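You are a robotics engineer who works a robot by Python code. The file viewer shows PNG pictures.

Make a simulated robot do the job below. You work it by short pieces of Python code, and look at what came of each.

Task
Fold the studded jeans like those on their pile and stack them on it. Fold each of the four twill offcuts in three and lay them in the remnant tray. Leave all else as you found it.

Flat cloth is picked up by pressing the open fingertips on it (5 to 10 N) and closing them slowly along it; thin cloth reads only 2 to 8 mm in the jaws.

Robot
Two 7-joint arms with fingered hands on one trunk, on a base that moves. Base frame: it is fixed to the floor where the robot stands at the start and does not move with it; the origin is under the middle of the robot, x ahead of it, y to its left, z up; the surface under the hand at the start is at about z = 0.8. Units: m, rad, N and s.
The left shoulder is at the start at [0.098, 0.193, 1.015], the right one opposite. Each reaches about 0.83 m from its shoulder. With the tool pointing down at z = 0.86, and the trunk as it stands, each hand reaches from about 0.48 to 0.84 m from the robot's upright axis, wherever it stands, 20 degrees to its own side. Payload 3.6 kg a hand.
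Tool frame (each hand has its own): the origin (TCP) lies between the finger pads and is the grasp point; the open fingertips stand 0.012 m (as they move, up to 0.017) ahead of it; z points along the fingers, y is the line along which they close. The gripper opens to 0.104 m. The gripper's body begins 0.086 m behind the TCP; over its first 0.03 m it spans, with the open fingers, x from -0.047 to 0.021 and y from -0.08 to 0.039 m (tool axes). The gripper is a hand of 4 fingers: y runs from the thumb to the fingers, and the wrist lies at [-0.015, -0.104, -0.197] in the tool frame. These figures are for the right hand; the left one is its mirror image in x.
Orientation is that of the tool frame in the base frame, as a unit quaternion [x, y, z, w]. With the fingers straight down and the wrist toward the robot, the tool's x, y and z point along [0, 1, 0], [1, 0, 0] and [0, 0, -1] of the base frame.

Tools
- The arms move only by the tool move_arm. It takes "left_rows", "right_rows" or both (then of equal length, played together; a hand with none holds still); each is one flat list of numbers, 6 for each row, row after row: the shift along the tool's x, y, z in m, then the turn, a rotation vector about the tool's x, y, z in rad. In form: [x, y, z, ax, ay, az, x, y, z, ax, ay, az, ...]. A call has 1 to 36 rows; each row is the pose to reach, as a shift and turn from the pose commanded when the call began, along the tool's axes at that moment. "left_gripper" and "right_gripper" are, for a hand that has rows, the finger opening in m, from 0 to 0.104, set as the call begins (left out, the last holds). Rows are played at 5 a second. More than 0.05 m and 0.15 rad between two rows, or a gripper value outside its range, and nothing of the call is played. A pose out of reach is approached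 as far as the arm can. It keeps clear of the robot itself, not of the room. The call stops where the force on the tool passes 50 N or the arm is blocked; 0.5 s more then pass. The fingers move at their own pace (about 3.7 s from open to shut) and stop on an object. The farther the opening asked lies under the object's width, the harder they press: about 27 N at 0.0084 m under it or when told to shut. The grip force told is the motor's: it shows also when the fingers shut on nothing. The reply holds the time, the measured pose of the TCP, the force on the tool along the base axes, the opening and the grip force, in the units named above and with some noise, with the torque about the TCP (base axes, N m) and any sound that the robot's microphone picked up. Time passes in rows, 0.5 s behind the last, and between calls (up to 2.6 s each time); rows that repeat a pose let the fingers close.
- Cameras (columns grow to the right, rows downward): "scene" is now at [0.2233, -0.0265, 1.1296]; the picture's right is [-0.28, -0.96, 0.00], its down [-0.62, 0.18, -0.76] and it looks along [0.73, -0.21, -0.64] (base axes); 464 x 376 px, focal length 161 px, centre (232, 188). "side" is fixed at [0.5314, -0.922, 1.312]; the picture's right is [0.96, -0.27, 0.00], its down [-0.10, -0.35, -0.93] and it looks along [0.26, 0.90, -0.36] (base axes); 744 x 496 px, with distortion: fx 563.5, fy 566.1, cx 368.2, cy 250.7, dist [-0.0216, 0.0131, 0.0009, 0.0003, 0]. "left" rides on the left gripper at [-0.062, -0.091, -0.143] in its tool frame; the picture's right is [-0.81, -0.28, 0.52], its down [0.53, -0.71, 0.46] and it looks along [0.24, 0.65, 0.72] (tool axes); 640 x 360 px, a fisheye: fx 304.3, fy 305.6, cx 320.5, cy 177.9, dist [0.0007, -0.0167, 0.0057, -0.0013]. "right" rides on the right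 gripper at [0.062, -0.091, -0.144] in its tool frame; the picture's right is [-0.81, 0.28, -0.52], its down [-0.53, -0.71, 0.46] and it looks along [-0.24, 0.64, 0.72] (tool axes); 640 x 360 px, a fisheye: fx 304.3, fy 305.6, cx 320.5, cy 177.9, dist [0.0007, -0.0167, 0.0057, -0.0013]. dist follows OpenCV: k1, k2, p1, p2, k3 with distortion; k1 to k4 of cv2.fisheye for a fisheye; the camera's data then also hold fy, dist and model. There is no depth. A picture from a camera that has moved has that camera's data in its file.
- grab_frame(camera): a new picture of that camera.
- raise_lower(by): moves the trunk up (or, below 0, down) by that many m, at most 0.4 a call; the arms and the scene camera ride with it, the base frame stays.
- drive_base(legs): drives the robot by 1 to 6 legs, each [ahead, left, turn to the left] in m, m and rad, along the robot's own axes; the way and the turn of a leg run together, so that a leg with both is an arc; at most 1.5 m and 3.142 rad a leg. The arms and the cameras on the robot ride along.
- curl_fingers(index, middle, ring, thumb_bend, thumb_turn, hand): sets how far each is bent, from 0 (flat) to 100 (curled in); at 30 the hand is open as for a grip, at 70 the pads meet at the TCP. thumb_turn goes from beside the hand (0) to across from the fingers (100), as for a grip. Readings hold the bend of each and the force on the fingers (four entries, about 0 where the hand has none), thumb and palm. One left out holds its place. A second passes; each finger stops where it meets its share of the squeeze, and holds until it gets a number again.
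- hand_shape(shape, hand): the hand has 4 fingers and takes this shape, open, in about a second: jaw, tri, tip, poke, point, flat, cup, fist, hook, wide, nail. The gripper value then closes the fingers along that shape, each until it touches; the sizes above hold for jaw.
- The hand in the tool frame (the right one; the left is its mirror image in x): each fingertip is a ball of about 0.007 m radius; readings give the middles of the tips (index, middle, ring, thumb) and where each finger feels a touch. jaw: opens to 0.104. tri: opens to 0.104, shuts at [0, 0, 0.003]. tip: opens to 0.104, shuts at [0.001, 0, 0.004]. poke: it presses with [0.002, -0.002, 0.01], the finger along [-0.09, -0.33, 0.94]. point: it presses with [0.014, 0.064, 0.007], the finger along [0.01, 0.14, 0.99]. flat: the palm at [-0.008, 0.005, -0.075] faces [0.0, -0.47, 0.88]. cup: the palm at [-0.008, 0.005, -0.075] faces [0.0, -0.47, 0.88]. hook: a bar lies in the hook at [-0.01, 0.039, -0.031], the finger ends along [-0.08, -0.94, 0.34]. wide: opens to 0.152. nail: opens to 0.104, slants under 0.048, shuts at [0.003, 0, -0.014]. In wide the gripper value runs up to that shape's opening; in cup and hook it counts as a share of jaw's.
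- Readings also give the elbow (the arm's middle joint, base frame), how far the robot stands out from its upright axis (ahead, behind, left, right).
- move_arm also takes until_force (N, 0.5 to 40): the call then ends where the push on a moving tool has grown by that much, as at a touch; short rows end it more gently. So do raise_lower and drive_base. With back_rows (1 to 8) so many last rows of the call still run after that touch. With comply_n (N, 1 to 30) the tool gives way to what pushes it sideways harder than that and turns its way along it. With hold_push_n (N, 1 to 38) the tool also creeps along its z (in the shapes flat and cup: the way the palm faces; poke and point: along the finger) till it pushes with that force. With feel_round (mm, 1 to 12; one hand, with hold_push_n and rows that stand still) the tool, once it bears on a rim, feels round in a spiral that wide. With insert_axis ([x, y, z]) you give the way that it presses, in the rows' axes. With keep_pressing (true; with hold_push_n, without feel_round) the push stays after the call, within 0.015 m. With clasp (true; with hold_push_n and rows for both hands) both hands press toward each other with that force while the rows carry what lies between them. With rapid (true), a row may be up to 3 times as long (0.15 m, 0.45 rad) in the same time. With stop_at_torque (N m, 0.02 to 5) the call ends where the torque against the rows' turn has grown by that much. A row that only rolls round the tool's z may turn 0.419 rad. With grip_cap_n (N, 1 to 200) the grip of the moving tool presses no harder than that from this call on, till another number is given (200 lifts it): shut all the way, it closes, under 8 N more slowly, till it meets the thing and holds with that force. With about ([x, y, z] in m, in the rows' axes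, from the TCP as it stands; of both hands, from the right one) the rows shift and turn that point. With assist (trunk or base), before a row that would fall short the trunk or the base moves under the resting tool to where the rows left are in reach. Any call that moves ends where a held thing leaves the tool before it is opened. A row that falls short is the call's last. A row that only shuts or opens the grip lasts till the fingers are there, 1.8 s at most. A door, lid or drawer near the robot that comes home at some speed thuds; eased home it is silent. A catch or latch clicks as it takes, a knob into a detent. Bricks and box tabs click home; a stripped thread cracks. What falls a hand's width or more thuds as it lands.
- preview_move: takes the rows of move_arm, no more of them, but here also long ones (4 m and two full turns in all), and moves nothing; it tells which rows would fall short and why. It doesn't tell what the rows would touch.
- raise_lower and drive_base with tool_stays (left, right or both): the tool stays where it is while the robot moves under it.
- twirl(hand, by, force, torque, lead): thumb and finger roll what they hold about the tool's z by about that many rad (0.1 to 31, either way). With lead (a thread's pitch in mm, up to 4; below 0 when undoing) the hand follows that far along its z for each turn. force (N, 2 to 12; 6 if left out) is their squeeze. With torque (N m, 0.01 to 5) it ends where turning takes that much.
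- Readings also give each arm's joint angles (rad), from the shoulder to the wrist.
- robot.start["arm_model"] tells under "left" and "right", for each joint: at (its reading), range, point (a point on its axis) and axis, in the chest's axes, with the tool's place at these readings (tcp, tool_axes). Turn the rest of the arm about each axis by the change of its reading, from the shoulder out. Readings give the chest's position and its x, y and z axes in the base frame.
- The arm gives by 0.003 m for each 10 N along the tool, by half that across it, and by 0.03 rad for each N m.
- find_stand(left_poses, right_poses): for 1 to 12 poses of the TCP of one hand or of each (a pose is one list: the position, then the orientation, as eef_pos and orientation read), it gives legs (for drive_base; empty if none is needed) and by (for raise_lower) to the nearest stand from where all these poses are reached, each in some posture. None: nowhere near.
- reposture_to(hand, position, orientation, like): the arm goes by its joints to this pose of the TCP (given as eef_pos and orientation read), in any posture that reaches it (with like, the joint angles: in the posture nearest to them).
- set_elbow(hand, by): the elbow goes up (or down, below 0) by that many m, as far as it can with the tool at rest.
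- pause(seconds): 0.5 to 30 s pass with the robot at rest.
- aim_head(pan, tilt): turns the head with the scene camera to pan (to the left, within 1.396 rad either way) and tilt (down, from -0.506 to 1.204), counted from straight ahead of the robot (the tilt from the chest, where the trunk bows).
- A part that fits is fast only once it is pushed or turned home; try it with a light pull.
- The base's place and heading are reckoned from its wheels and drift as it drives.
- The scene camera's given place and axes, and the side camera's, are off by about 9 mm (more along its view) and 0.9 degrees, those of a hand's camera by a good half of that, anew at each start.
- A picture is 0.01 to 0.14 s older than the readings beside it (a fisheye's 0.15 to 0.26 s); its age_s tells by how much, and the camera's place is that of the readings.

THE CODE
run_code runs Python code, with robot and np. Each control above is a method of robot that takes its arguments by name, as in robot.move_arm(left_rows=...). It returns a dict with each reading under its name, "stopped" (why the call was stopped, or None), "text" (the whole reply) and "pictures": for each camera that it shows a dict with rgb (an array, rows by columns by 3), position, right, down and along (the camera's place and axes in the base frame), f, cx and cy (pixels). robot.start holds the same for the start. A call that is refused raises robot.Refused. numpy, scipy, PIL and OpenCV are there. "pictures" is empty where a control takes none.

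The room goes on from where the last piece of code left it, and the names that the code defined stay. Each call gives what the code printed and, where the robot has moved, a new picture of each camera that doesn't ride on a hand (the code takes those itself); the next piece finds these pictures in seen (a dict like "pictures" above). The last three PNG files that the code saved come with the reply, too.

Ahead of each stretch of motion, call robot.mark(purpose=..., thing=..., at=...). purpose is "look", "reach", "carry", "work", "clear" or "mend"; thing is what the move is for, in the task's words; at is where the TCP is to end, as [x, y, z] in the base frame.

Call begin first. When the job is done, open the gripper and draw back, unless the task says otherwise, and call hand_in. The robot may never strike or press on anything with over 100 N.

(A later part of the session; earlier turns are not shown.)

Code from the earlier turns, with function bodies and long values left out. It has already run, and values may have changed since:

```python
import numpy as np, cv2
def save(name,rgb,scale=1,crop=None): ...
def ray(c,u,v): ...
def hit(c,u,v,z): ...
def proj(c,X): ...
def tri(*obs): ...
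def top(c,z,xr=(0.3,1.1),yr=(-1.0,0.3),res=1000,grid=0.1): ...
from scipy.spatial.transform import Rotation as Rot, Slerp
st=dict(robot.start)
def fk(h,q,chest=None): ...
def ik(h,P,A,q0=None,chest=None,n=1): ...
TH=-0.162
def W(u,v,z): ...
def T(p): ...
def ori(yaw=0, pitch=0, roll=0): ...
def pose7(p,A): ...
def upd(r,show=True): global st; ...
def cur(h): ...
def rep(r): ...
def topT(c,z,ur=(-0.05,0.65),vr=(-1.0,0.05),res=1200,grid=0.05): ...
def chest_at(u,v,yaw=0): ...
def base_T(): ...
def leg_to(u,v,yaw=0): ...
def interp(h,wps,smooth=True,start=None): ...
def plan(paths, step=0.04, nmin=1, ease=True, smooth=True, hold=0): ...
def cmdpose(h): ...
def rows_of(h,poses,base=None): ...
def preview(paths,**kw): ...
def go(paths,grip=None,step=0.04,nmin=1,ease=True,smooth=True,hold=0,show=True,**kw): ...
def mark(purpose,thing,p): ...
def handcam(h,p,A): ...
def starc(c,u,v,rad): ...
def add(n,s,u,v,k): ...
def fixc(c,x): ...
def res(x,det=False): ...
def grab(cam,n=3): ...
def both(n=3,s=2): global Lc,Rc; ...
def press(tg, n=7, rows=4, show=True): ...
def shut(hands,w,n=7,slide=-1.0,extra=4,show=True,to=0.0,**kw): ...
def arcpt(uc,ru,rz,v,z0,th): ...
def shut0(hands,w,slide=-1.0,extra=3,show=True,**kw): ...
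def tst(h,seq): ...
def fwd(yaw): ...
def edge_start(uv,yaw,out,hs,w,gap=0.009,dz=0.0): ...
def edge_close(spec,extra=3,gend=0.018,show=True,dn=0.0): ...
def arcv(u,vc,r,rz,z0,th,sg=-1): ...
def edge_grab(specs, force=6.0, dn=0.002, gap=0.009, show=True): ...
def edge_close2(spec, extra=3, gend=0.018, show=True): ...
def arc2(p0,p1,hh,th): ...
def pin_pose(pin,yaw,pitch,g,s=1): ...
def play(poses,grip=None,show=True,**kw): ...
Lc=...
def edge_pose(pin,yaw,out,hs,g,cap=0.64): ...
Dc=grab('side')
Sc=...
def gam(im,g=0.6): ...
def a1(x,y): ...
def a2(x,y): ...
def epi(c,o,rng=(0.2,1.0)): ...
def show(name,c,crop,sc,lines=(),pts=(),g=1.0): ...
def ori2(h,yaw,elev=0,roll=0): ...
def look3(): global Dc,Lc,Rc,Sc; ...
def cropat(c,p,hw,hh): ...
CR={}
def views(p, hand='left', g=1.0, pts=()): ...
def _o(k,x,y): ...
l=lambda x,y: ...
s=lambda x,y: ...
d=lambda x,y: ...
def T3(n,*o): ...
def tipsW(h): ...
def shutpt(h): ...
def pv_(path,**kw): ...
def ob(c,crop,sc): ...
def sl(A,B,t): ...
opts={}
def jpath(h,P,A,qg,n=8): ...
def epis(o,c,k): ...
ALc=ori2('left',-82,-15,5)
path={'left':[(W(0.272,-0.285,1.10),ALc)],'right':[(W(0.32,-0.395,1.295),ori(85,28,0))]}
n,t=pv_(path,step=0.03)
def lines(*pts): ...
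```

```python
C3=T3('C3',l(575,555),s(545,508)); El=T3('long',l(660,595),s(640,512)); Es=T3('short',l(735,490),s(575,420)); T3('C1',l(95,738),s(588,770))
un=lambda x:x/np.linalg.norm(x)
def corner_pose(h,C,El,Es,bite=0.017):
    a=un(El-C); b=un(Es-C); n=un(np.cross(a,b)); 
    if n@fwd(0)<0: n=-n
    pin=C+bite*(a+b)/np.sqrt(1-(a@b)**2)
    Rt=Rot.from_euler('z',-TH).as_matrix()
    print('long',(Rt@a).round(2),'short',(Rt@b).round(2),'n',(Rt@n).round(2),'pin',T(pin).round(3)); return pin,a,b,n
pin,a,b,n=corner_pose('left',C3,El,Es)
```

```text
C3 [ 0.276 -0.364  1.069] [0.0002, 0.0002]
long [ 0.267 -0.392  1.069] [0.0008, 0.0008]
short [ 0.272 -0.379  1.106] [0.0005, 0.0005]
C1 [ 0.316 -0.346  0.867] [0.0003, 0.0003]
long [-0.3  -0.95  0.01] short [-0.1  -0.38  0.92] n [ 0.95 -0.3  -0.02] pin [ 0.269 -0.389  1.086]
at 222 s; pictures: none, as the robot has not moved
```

```python
def catch(h,pin,A,g=0.027,back=0.045,what='twill offcut, corner'):
    tg=pin-A[:,2]*0.0035
    path={h:[(tg-A[:,2]*back,A),(tg,A)]}
    n,t=pv_(path,step=0.02); print(t)
    if 'every row' not in t: return False
    mark('reach',what,tg); go(path,grip={h:g},step=0.02,hold=1)
    look3(); p,A=cur(h); sg=1 if h=='right' else -1
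    views(p,hand=h,pts=[shutpt(h),p+A@np.array([sg*0.006,0,.004]),p+A@np.array([-sg*0.011,0,.004])]); return True
catch('left',W(0.269,-0.386,1.084),ori2('left',-97,-5,0),what='white twill offcut, second corner')
```

```text
every row is in reach
t 224.2 stopped: None
  left uvz [ 0.269 -0.383  1.086] F [-3.2, 3.8, 3.5] w 0.0262 g 0.0 q [0.54, 0.46, -0.32, 2.08, 1.35, -0.73, 0.83] elb [-0.05 -0.05  0.98]
  right uvz [ 0.32  -0.395  1.295] F [0.5, -0.4, -0.7] w 0.0 g 27.1 q [2.08, 0.73, -1.25, 1.51, 2.36, -1.08, -0.69] elb [ 0.12 -0.75  1.3 ]
   ["left joints allow a turn about the tool's z of: [3.316, -3.142]"]
  err left [-0.0008 -0.0009  0.0012] 0.006
at 224 s; pictures: scene, side, a.png, b.png, c.png
```

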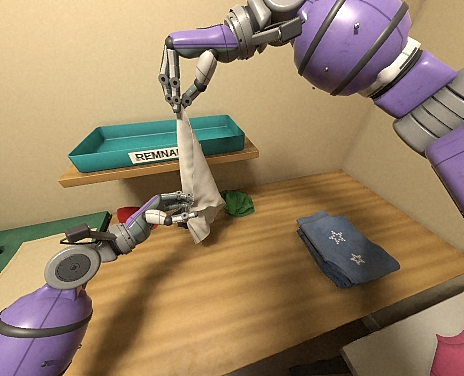

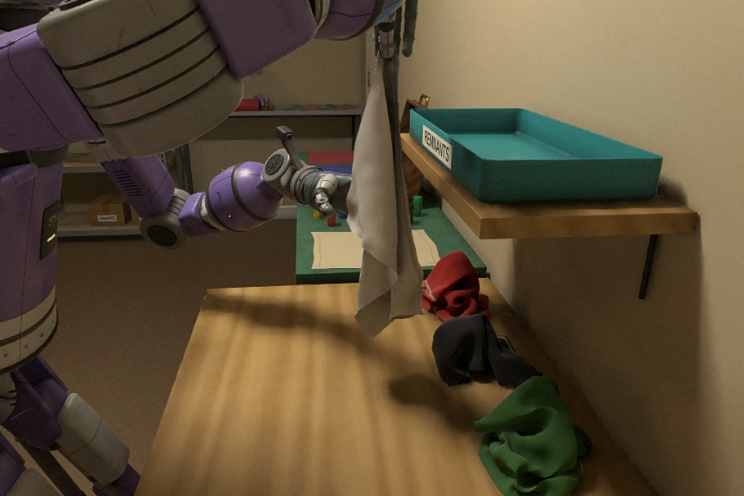

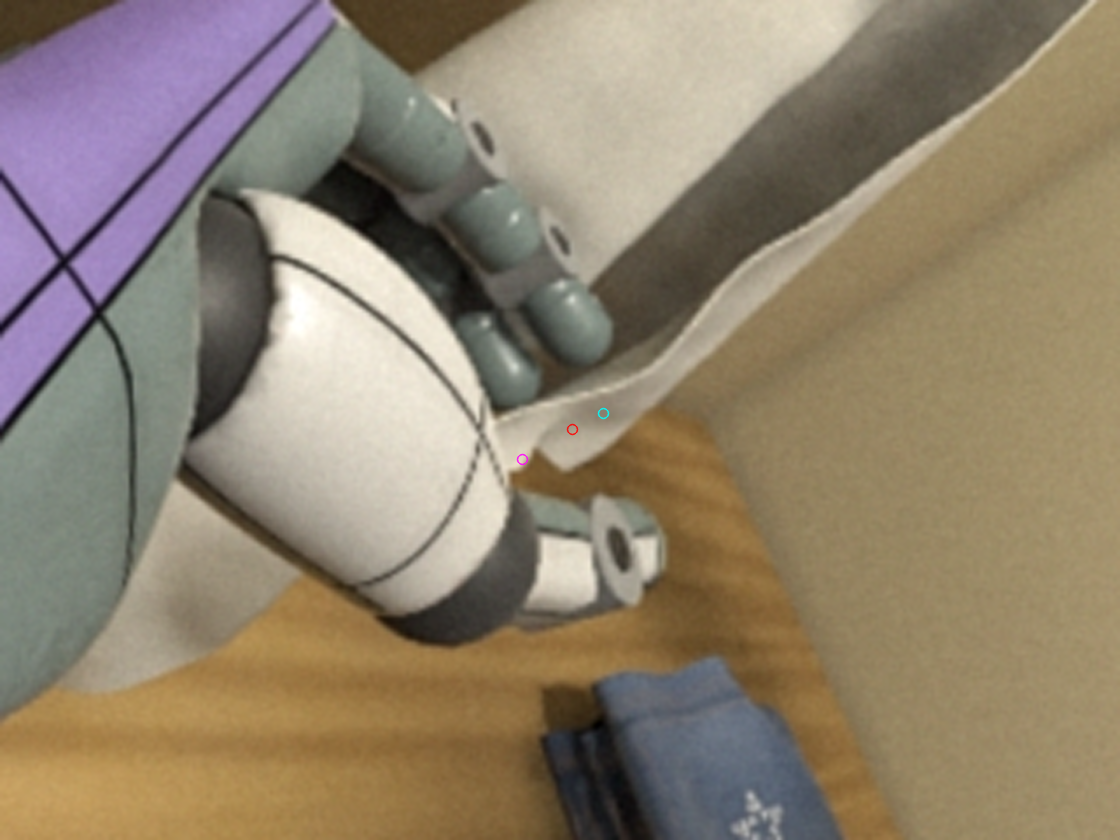

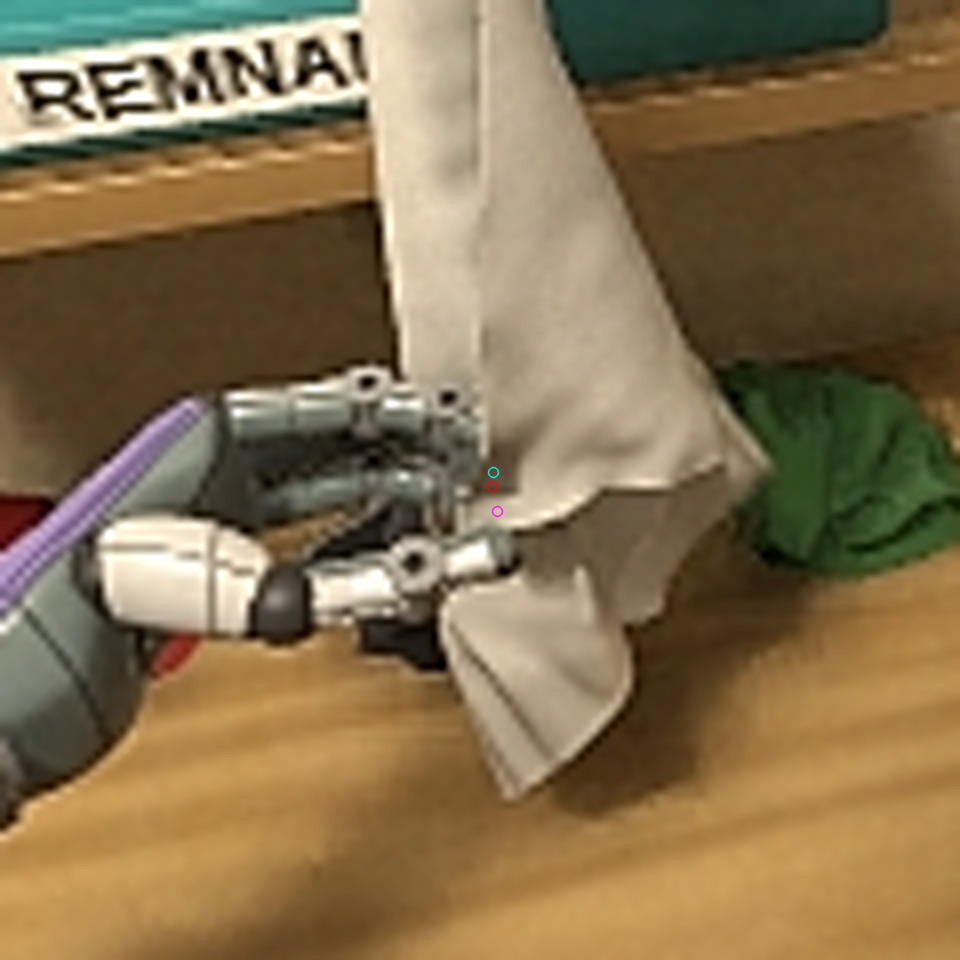

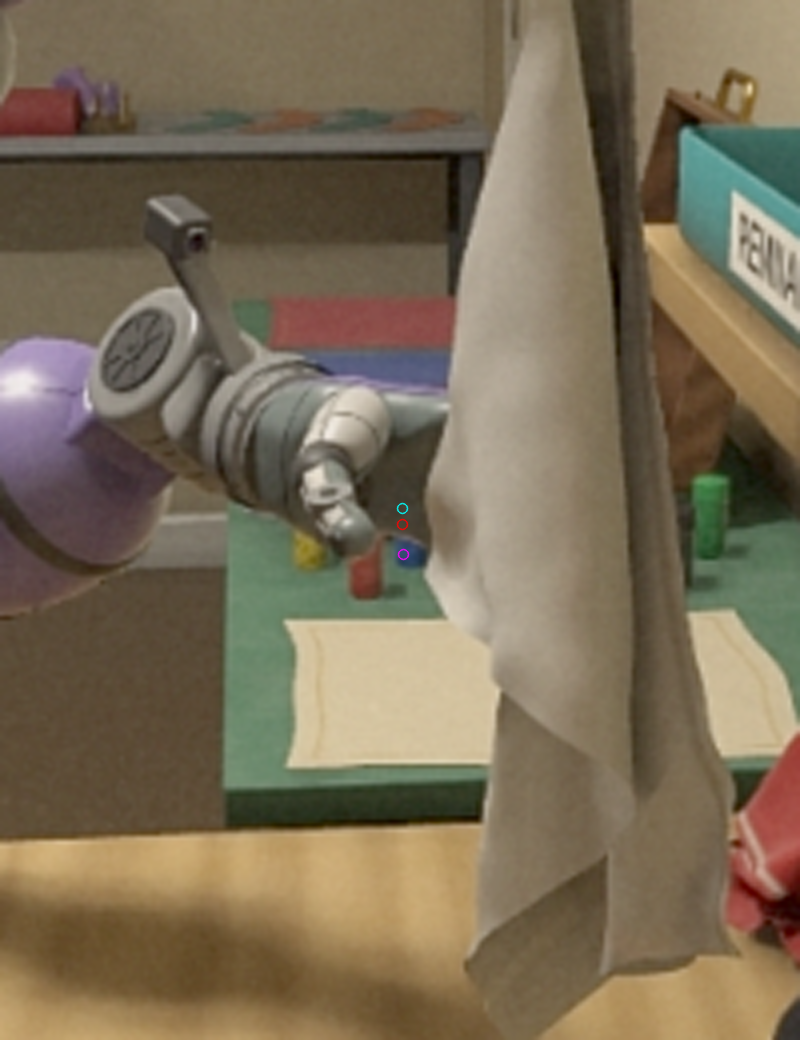

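```python
def chk(h):
    look3(); p,A=cur(h); sg=1 if h=='right' else -1
    views(p,hand=h,pts=[shutpt(h),p+A@np.array([sg*0.006,0,.004]),p+A@np.array([-sg*0.011,0,.004])])
chk('left')
```

```text
at 226 s; pictures: a.png, b.png, c.png
```

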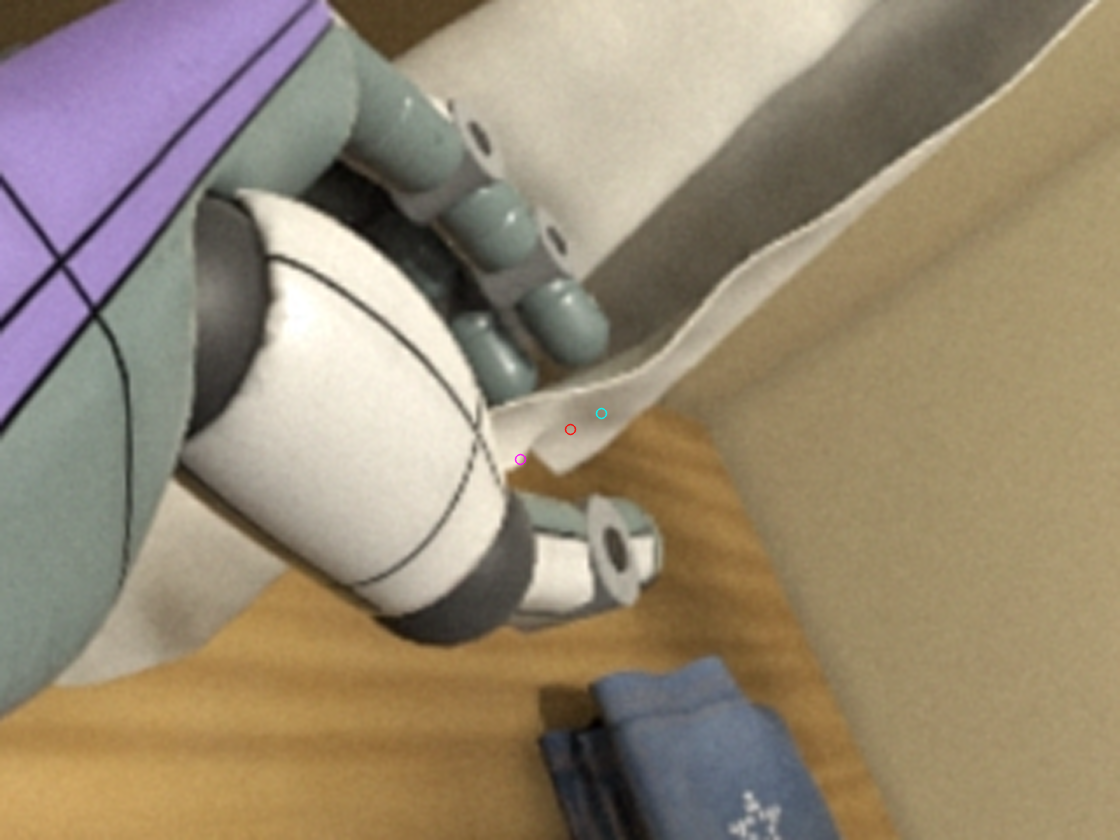

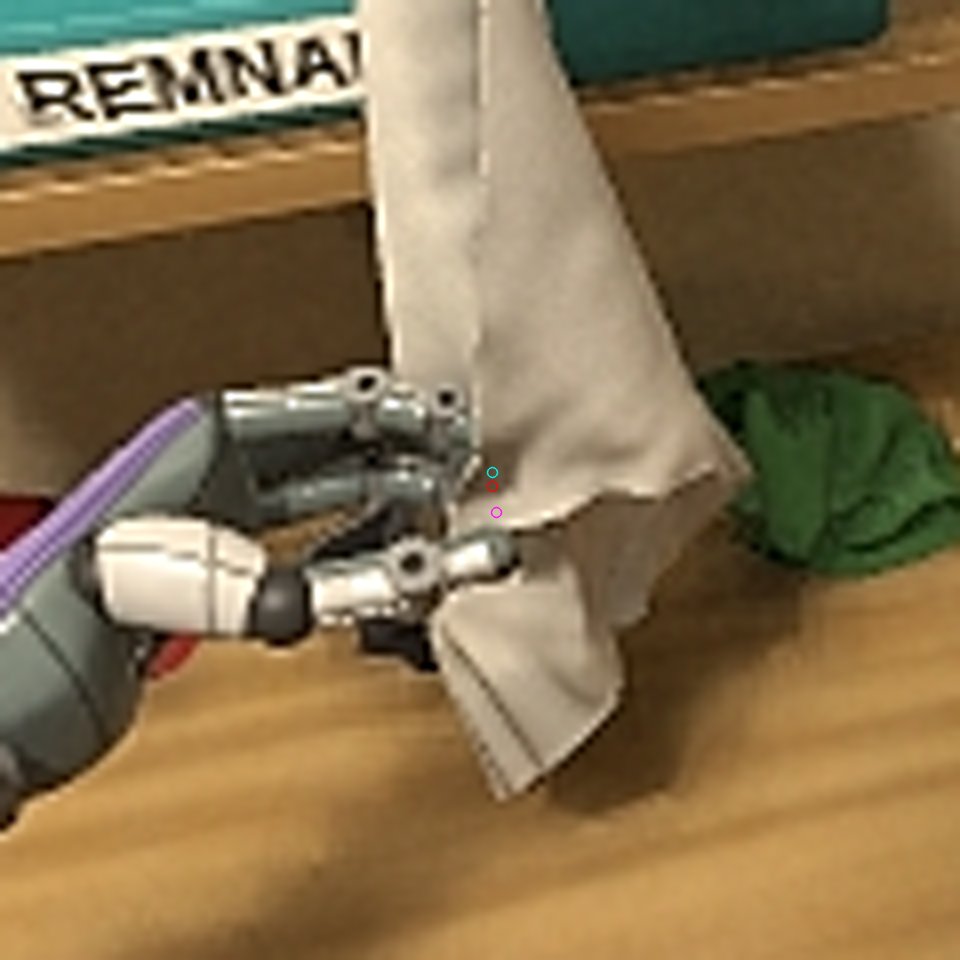

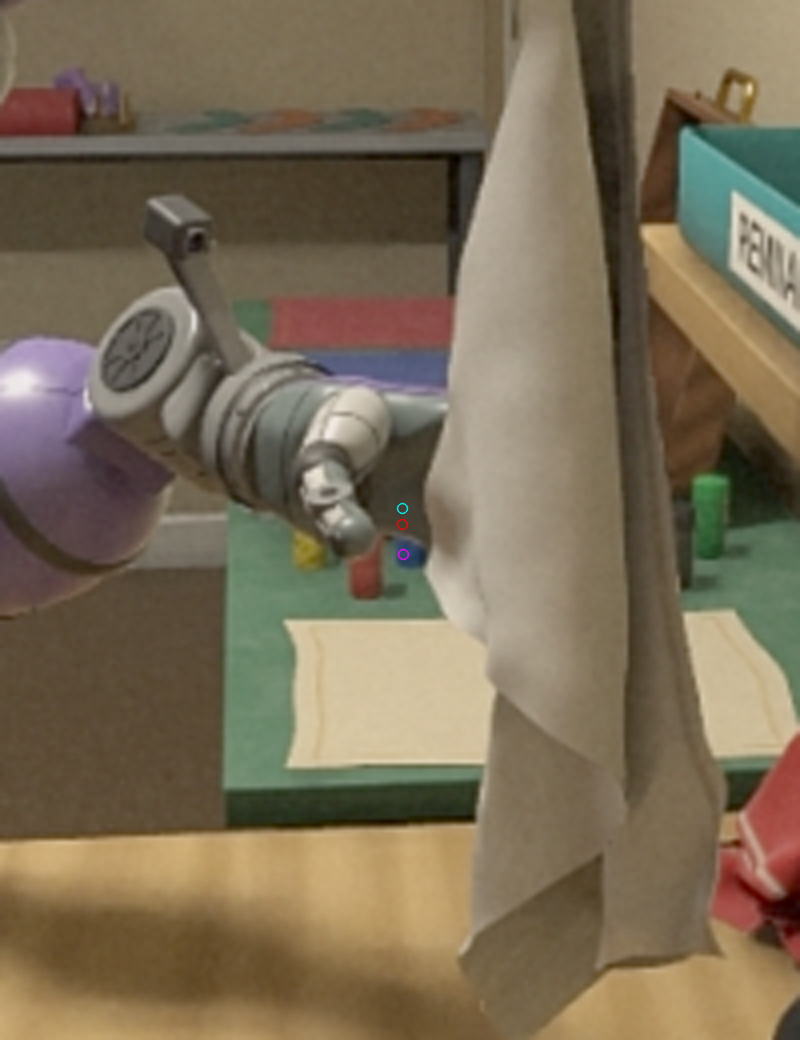

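```python
upd(robot.move_arm(left_rows=[0.001,0.004,0.009,0,0,0]*3,left_gripper=0.0))
print(st['left_fingertips'])
ALe=ori(-15,30,-15); ARe=ori(15,30,15)
AL0=cur('left')[1]; AR0=cur('right')[1]
for nm,Amid in [('a',sl(AL0,ALe,0.5)),('b',ori(-50,30,-35))]:
    path={'left':[(W(0.285,-0.31,1.17),Amid),(W(0.31,-0.235,1.28),ALe)],'right':[(W(0.315,-0.42,1.29),sl(AR0,ARe,0.5)),(W(0.31,-0.435,1.28),ARe)]}
    opts[nm]=path; print(nm,pv_(path,step=0.03))
    pl=plan(path,step=0.03); print(np.round([np.linalg.norm(a[0]-b[0]) for a,b in zip(pl['left'],pl['right'])],3))
chk('left')
```

```text
t 227.5 stopped: None
  left uvz [ 0.272 -0.393  1.083] F [-3.1, 3.6, 3.2] w 0.0022 g 0.0 q [0.55, 0.44, -0.35, 2.06, 1.33, -0.72, 0.84] elb [-0.04 -0.06  0.97]
  right uvz [ 0.32  -0.395  1.295] F [0.3, -0.3, -0.6] w 0.0 g 26.7 q [2.08, 0.73, -1.25, 1.51, 2.36, -1.08, -0.69] elb [ 0.12 -0.75  1.3 ]
   ['left_mean force: [-3.13, 3.55, 3.36]', 'right_mean force: [0.32, -0.33, -0.6]', "left joints allow a turn about the tool's z of: [3.316, -3.142]"]
[[-0.0058, 0.0085, 0.0042], [0.0107, 0.0095, 0.0035], [0.028, 0.0061, 0.0007], [0.0001, -0.0087, 0.0032]]
a (15, 'every row is in reach')
[0.212 0.202 0.193 0.184 0.177 0.171 0.167 0.165 0.164 0.166 0.17  0.177
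 0.185 0.195 0.2  ]
b (22, 'every row is in reach')
[0.215 0.211 0.205 0.2   0.195 0.189 0.184 0.179 0.175 0.171 0.168 0.166
 0.165 0.164 0.165 0.166 0.169 0.174 0.179 0.187 0.196 0.2  ]
at 228 s; pictures: scene, side, a.png, b.png, c.png
```

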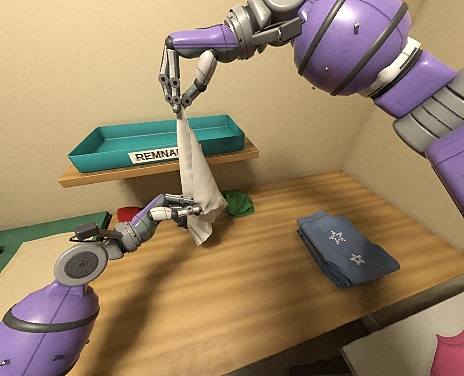

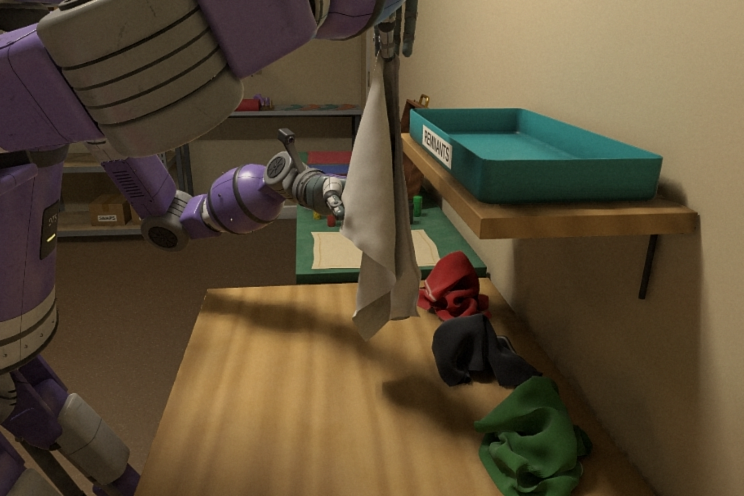

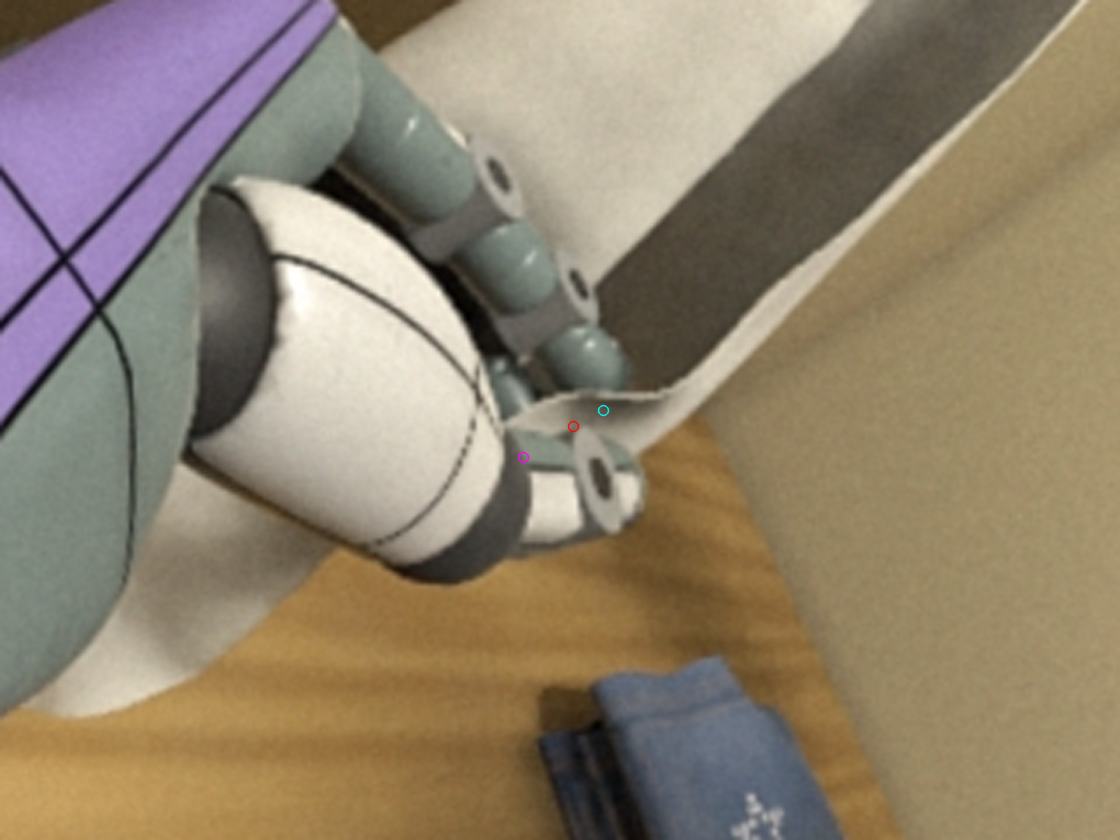

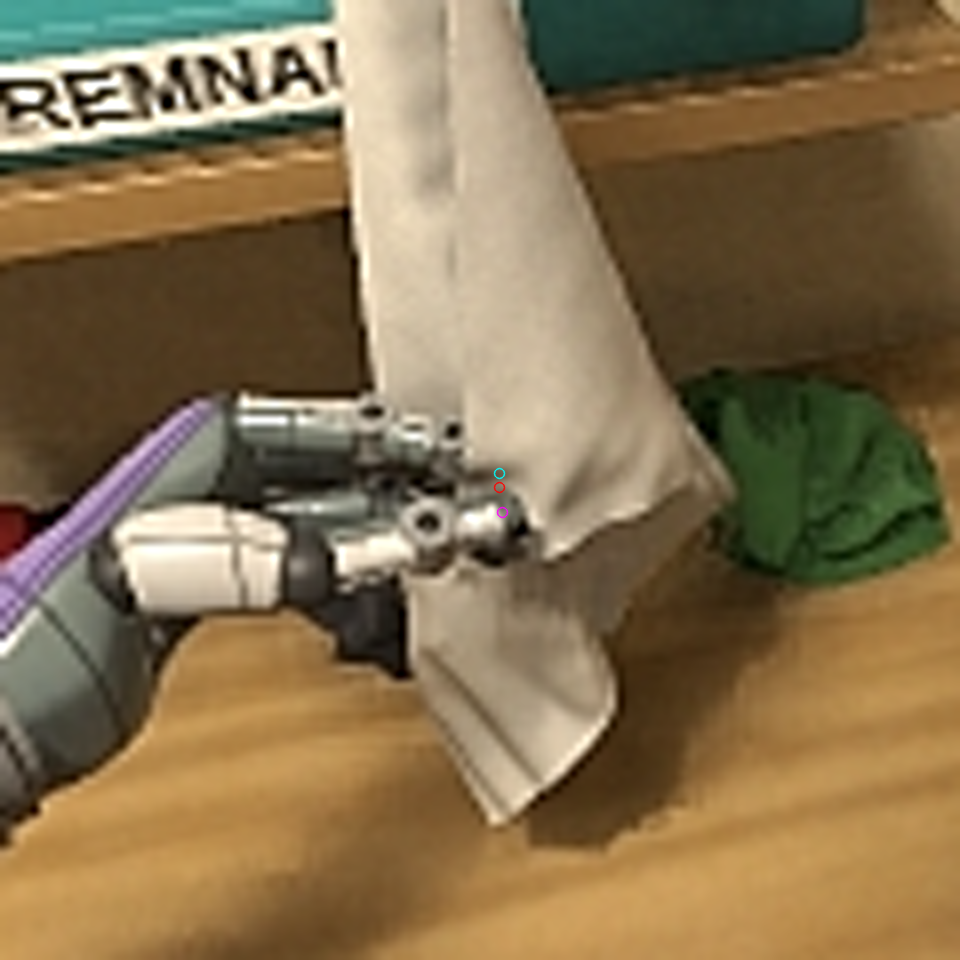

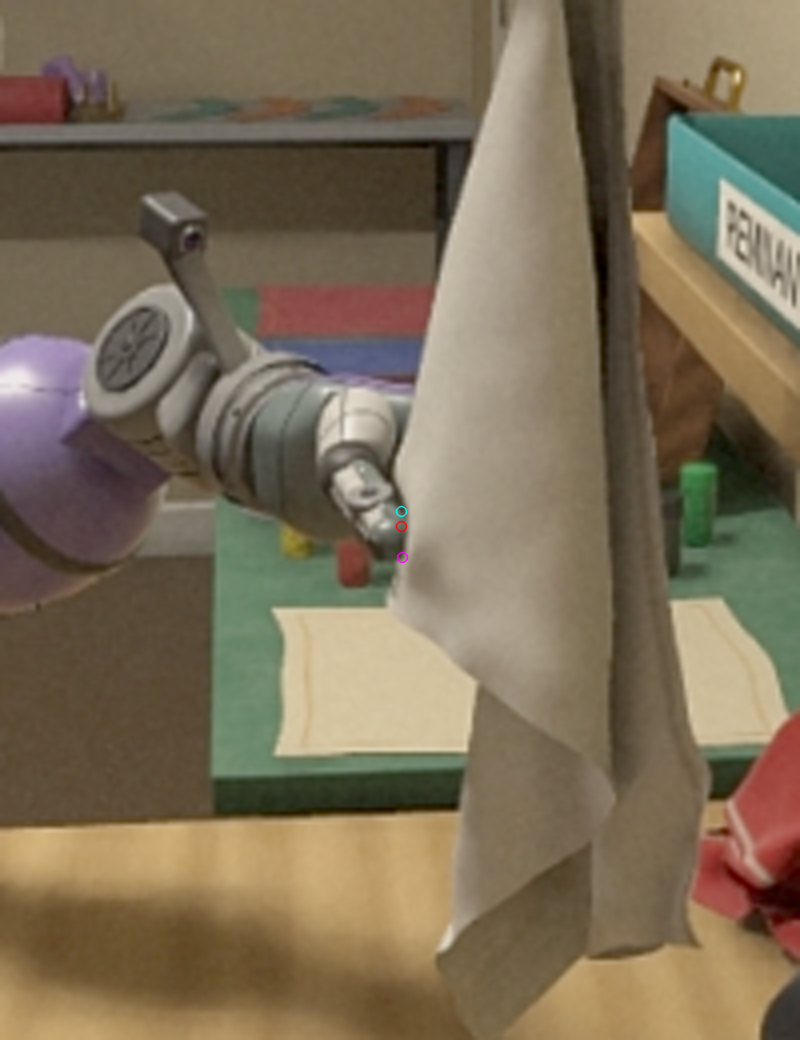

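```python
VC=-0.345
def pair(u,z,pit,sep=0.21,yw=8,rl=0,vc=None):
    vc=VC if vc is None else vc
    out={}
    for h,sg in(('left',1),('right',-1)):
        A=ori(-sg*yw,pit,-sg*rl); out[h]=(W(u,vc+sg*sep/2,z)-A[:,2]*0.0035,A)
    return out
def chain(*ps): return {h:[p[h] for p in ps] for h in('left','right')}
mid={'left':(W(0.285,-0.31,1.19),sl(AL0,ALe,0.5)),'right':(W(0.315,-0.42,1.32),sl(AR0,ARe,0.5))}
up=[mid,pair(0.32,1.40,40,0.205,12,10),pair(0.40,1.52,50,0.21)]
print(pv_(chain(*up),step=0.04))
for pit in (45,55):
    zz=[pair(0.58,1.50,pit),pair(0.48,1.365,35),pair(0.59,1.245,30),pair(0.50,1.16,20)]
    print(pit,pv_(chain(*up,*zz),step=0.04))
print(T(np.array(st['chest position'])))
```

```text
(17, 'every row is in reach')
45 (36, 'every row is in reach')
55 (36, 'every row is in reach')
[-0.14574187 -0.37116686  1.2554    ]
at 231 s; pictures: scene, side
```

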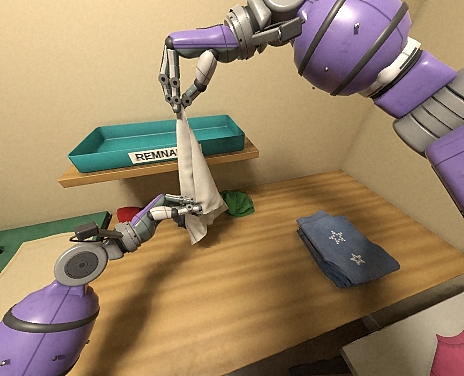

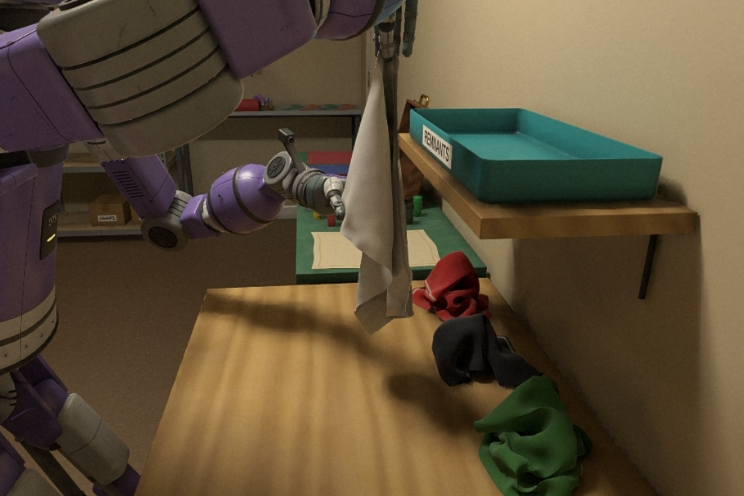

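```python
up=[mid,pair(0.32,1.40,40,0.205,12,10),pair(0.36,1.52,48,0.21,10,5),pair(0.50,1.545,48,0.212)]
n,t=pv_(chain(*up),step=0.035); print(t)
if 'every row' in t:
    mark('carry','white twill offcut',up[-1]['right'][0])
    go(chain(*up),step=0.035)
    print(st['left_fingertips'],st['right_fingertips'])
```

```text
every row is in reach
t 238.6 stopped: None
  left uvz [ 0.499 -0.238  1.546] F [-2.1, 2.3, 0.0] w 0.0 g 27.1 q [2.24, 0.32, -0.71, 1.08, 0.67, -1.2, 0.37] elb [ 0.15 -0.1   1.36]
  right uvz [ 0.497 -0.451  1.548] F [0.3, -0.1, -0.2] w 0.0 g 27.0 q [2.58, 0.39, -1.48, 1.07, 1.08, -0.94, 0.74] elb [ 0.11 -0.65  1.44]
   ["left joints allow a turn about the tool's z of: [0.698, -1.222]", "right joints allow a turn about the tool's z of: [1.047, -0.873]"]
  err left [ 0.0019  0.0009 -0.001 ] 0.001
  err right [-0.0008  0.0001  0.0009] 0.004
[[-0.0081, 0.0066, 0.0057], [0.0095, 0.0023, 0.0052], [0.0273, -0.0009, 0.0015], [-0.002, -0.005, 0.0034]] [[0.0063, -0.0001, 0.0031], [-0.0114, 0.0017, 0.0043], [-0.0283, -0.0007, -0.0003], [-0.0028, -0.0034, 0.0022]]
at 239 s; pictures: scene, side
```

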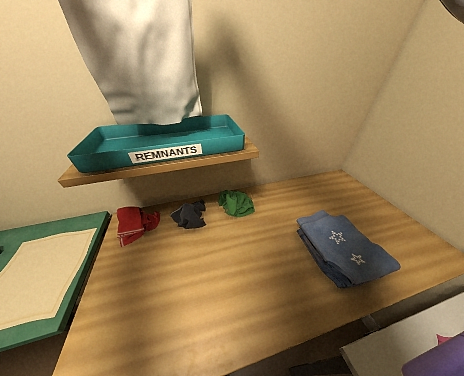

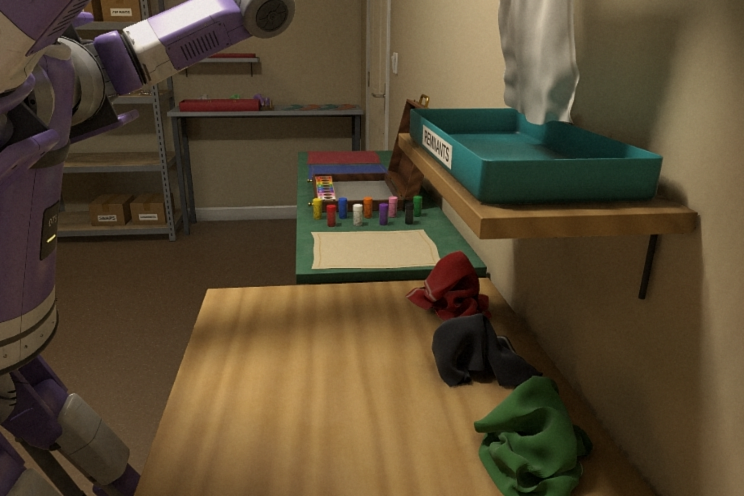

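```python
look3()
save('a.png',gam(Lc['rgb'],0.9),2)
show('b.png',Dc,(390,0,700,250),4,g=0.7)
show('c.png',Sc,(50,0,290,200),5)
```

```text
at 240 s; pictures: a.png, b.png, c.png
```

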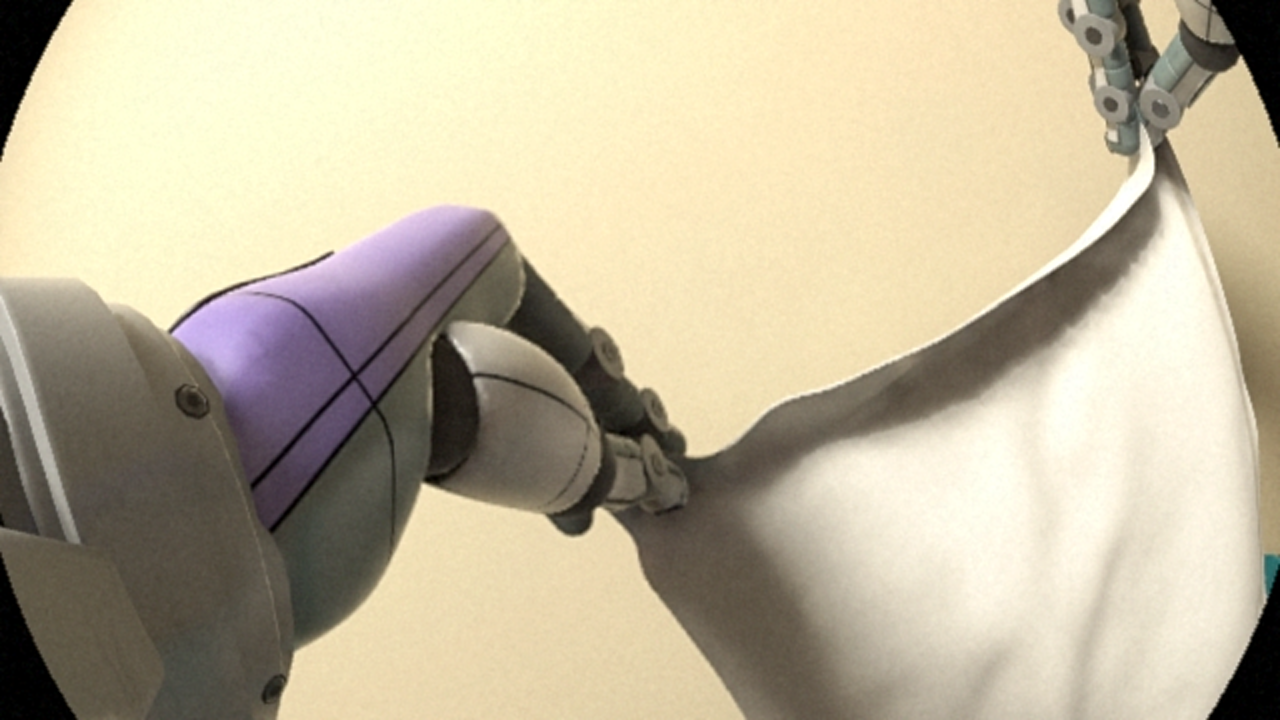

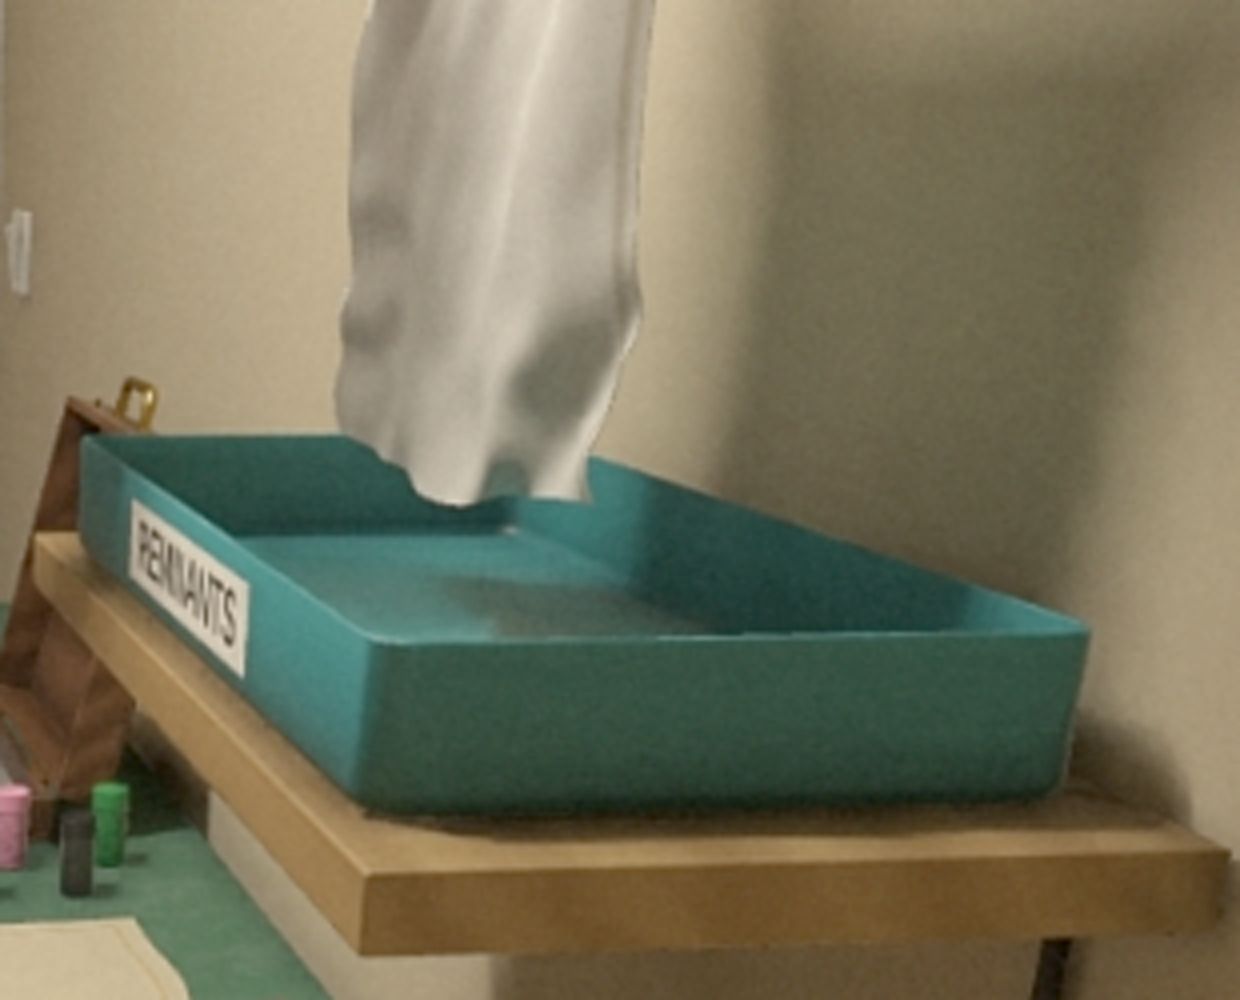

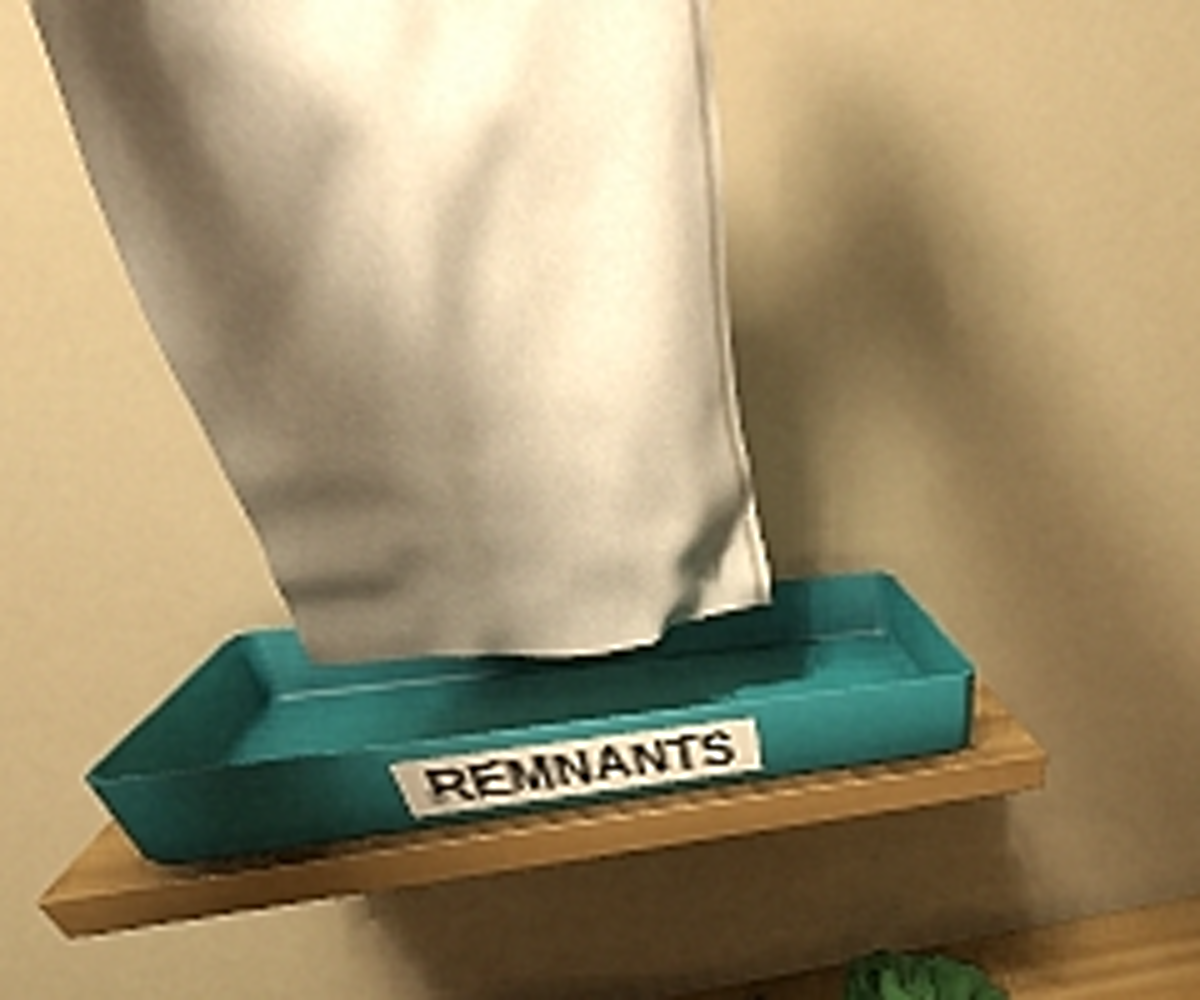

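```python
db=ob(Dc,(390,0),4); sc_=ob(Sc,(50,0),5)
BL=T3('bottom left',db(343,432),sc_(312,662)); BR=T3('bottom right',db(592,502),sc_(772,602)); BM=T3('bottom mid',db(455,506),sc_(590,655))
T3('floor far left',db(513,531),sc_(275,700))
T3('rim near left',db(85,436),sc_(88,778)); T3('rim near right',db(375,643),sc_(972,672)); T3('rim far right',db(1088,630),sc_(885,574))
print(T(shutpt('left')).round(3),T(shutpt('right')).round(3),np.linalg.norm(BL-BR))
print(T(hit(Sc,*sc_(885,632)[1:],1.139)).round(3),T(hit(Sc,*sc_(275,700)[1:],1.139)).round(3))
look3(); show('b.png',Dc,(390,0,700,250),4,g=0.7,pts=[BL,BR,BM])
```

```text
bottom left [ 0.508 -0.2    1.195] [0.0009, 0.0009]
bottom right [ 0.508 -0.459  1.204] [0.0004, 0.0004]
bottom mid [ 0.505 -0.346  1.185] [0.0008, 0.0008]
floor far left [ 0.614 -0.126  1.139] [0.0002, 0.0002]
rim near left [ 0.413 -0.126  1.184] [0.0002, 0.0002]
rim near right [ 0.41  -0.556  1.185] [0.0007, 0.0007]
rim far right [ 0.613 -0.557  1.184] [0.0002, 0.0002]
[ 0.502 -0.238  1.544] [ 0.499 -0.451  1.546] 0.25875892255147454
[ 0.618 -0.557  1.139] [ 0.614 -0.126  1.139]
at 241 s; pictures: b.png
```

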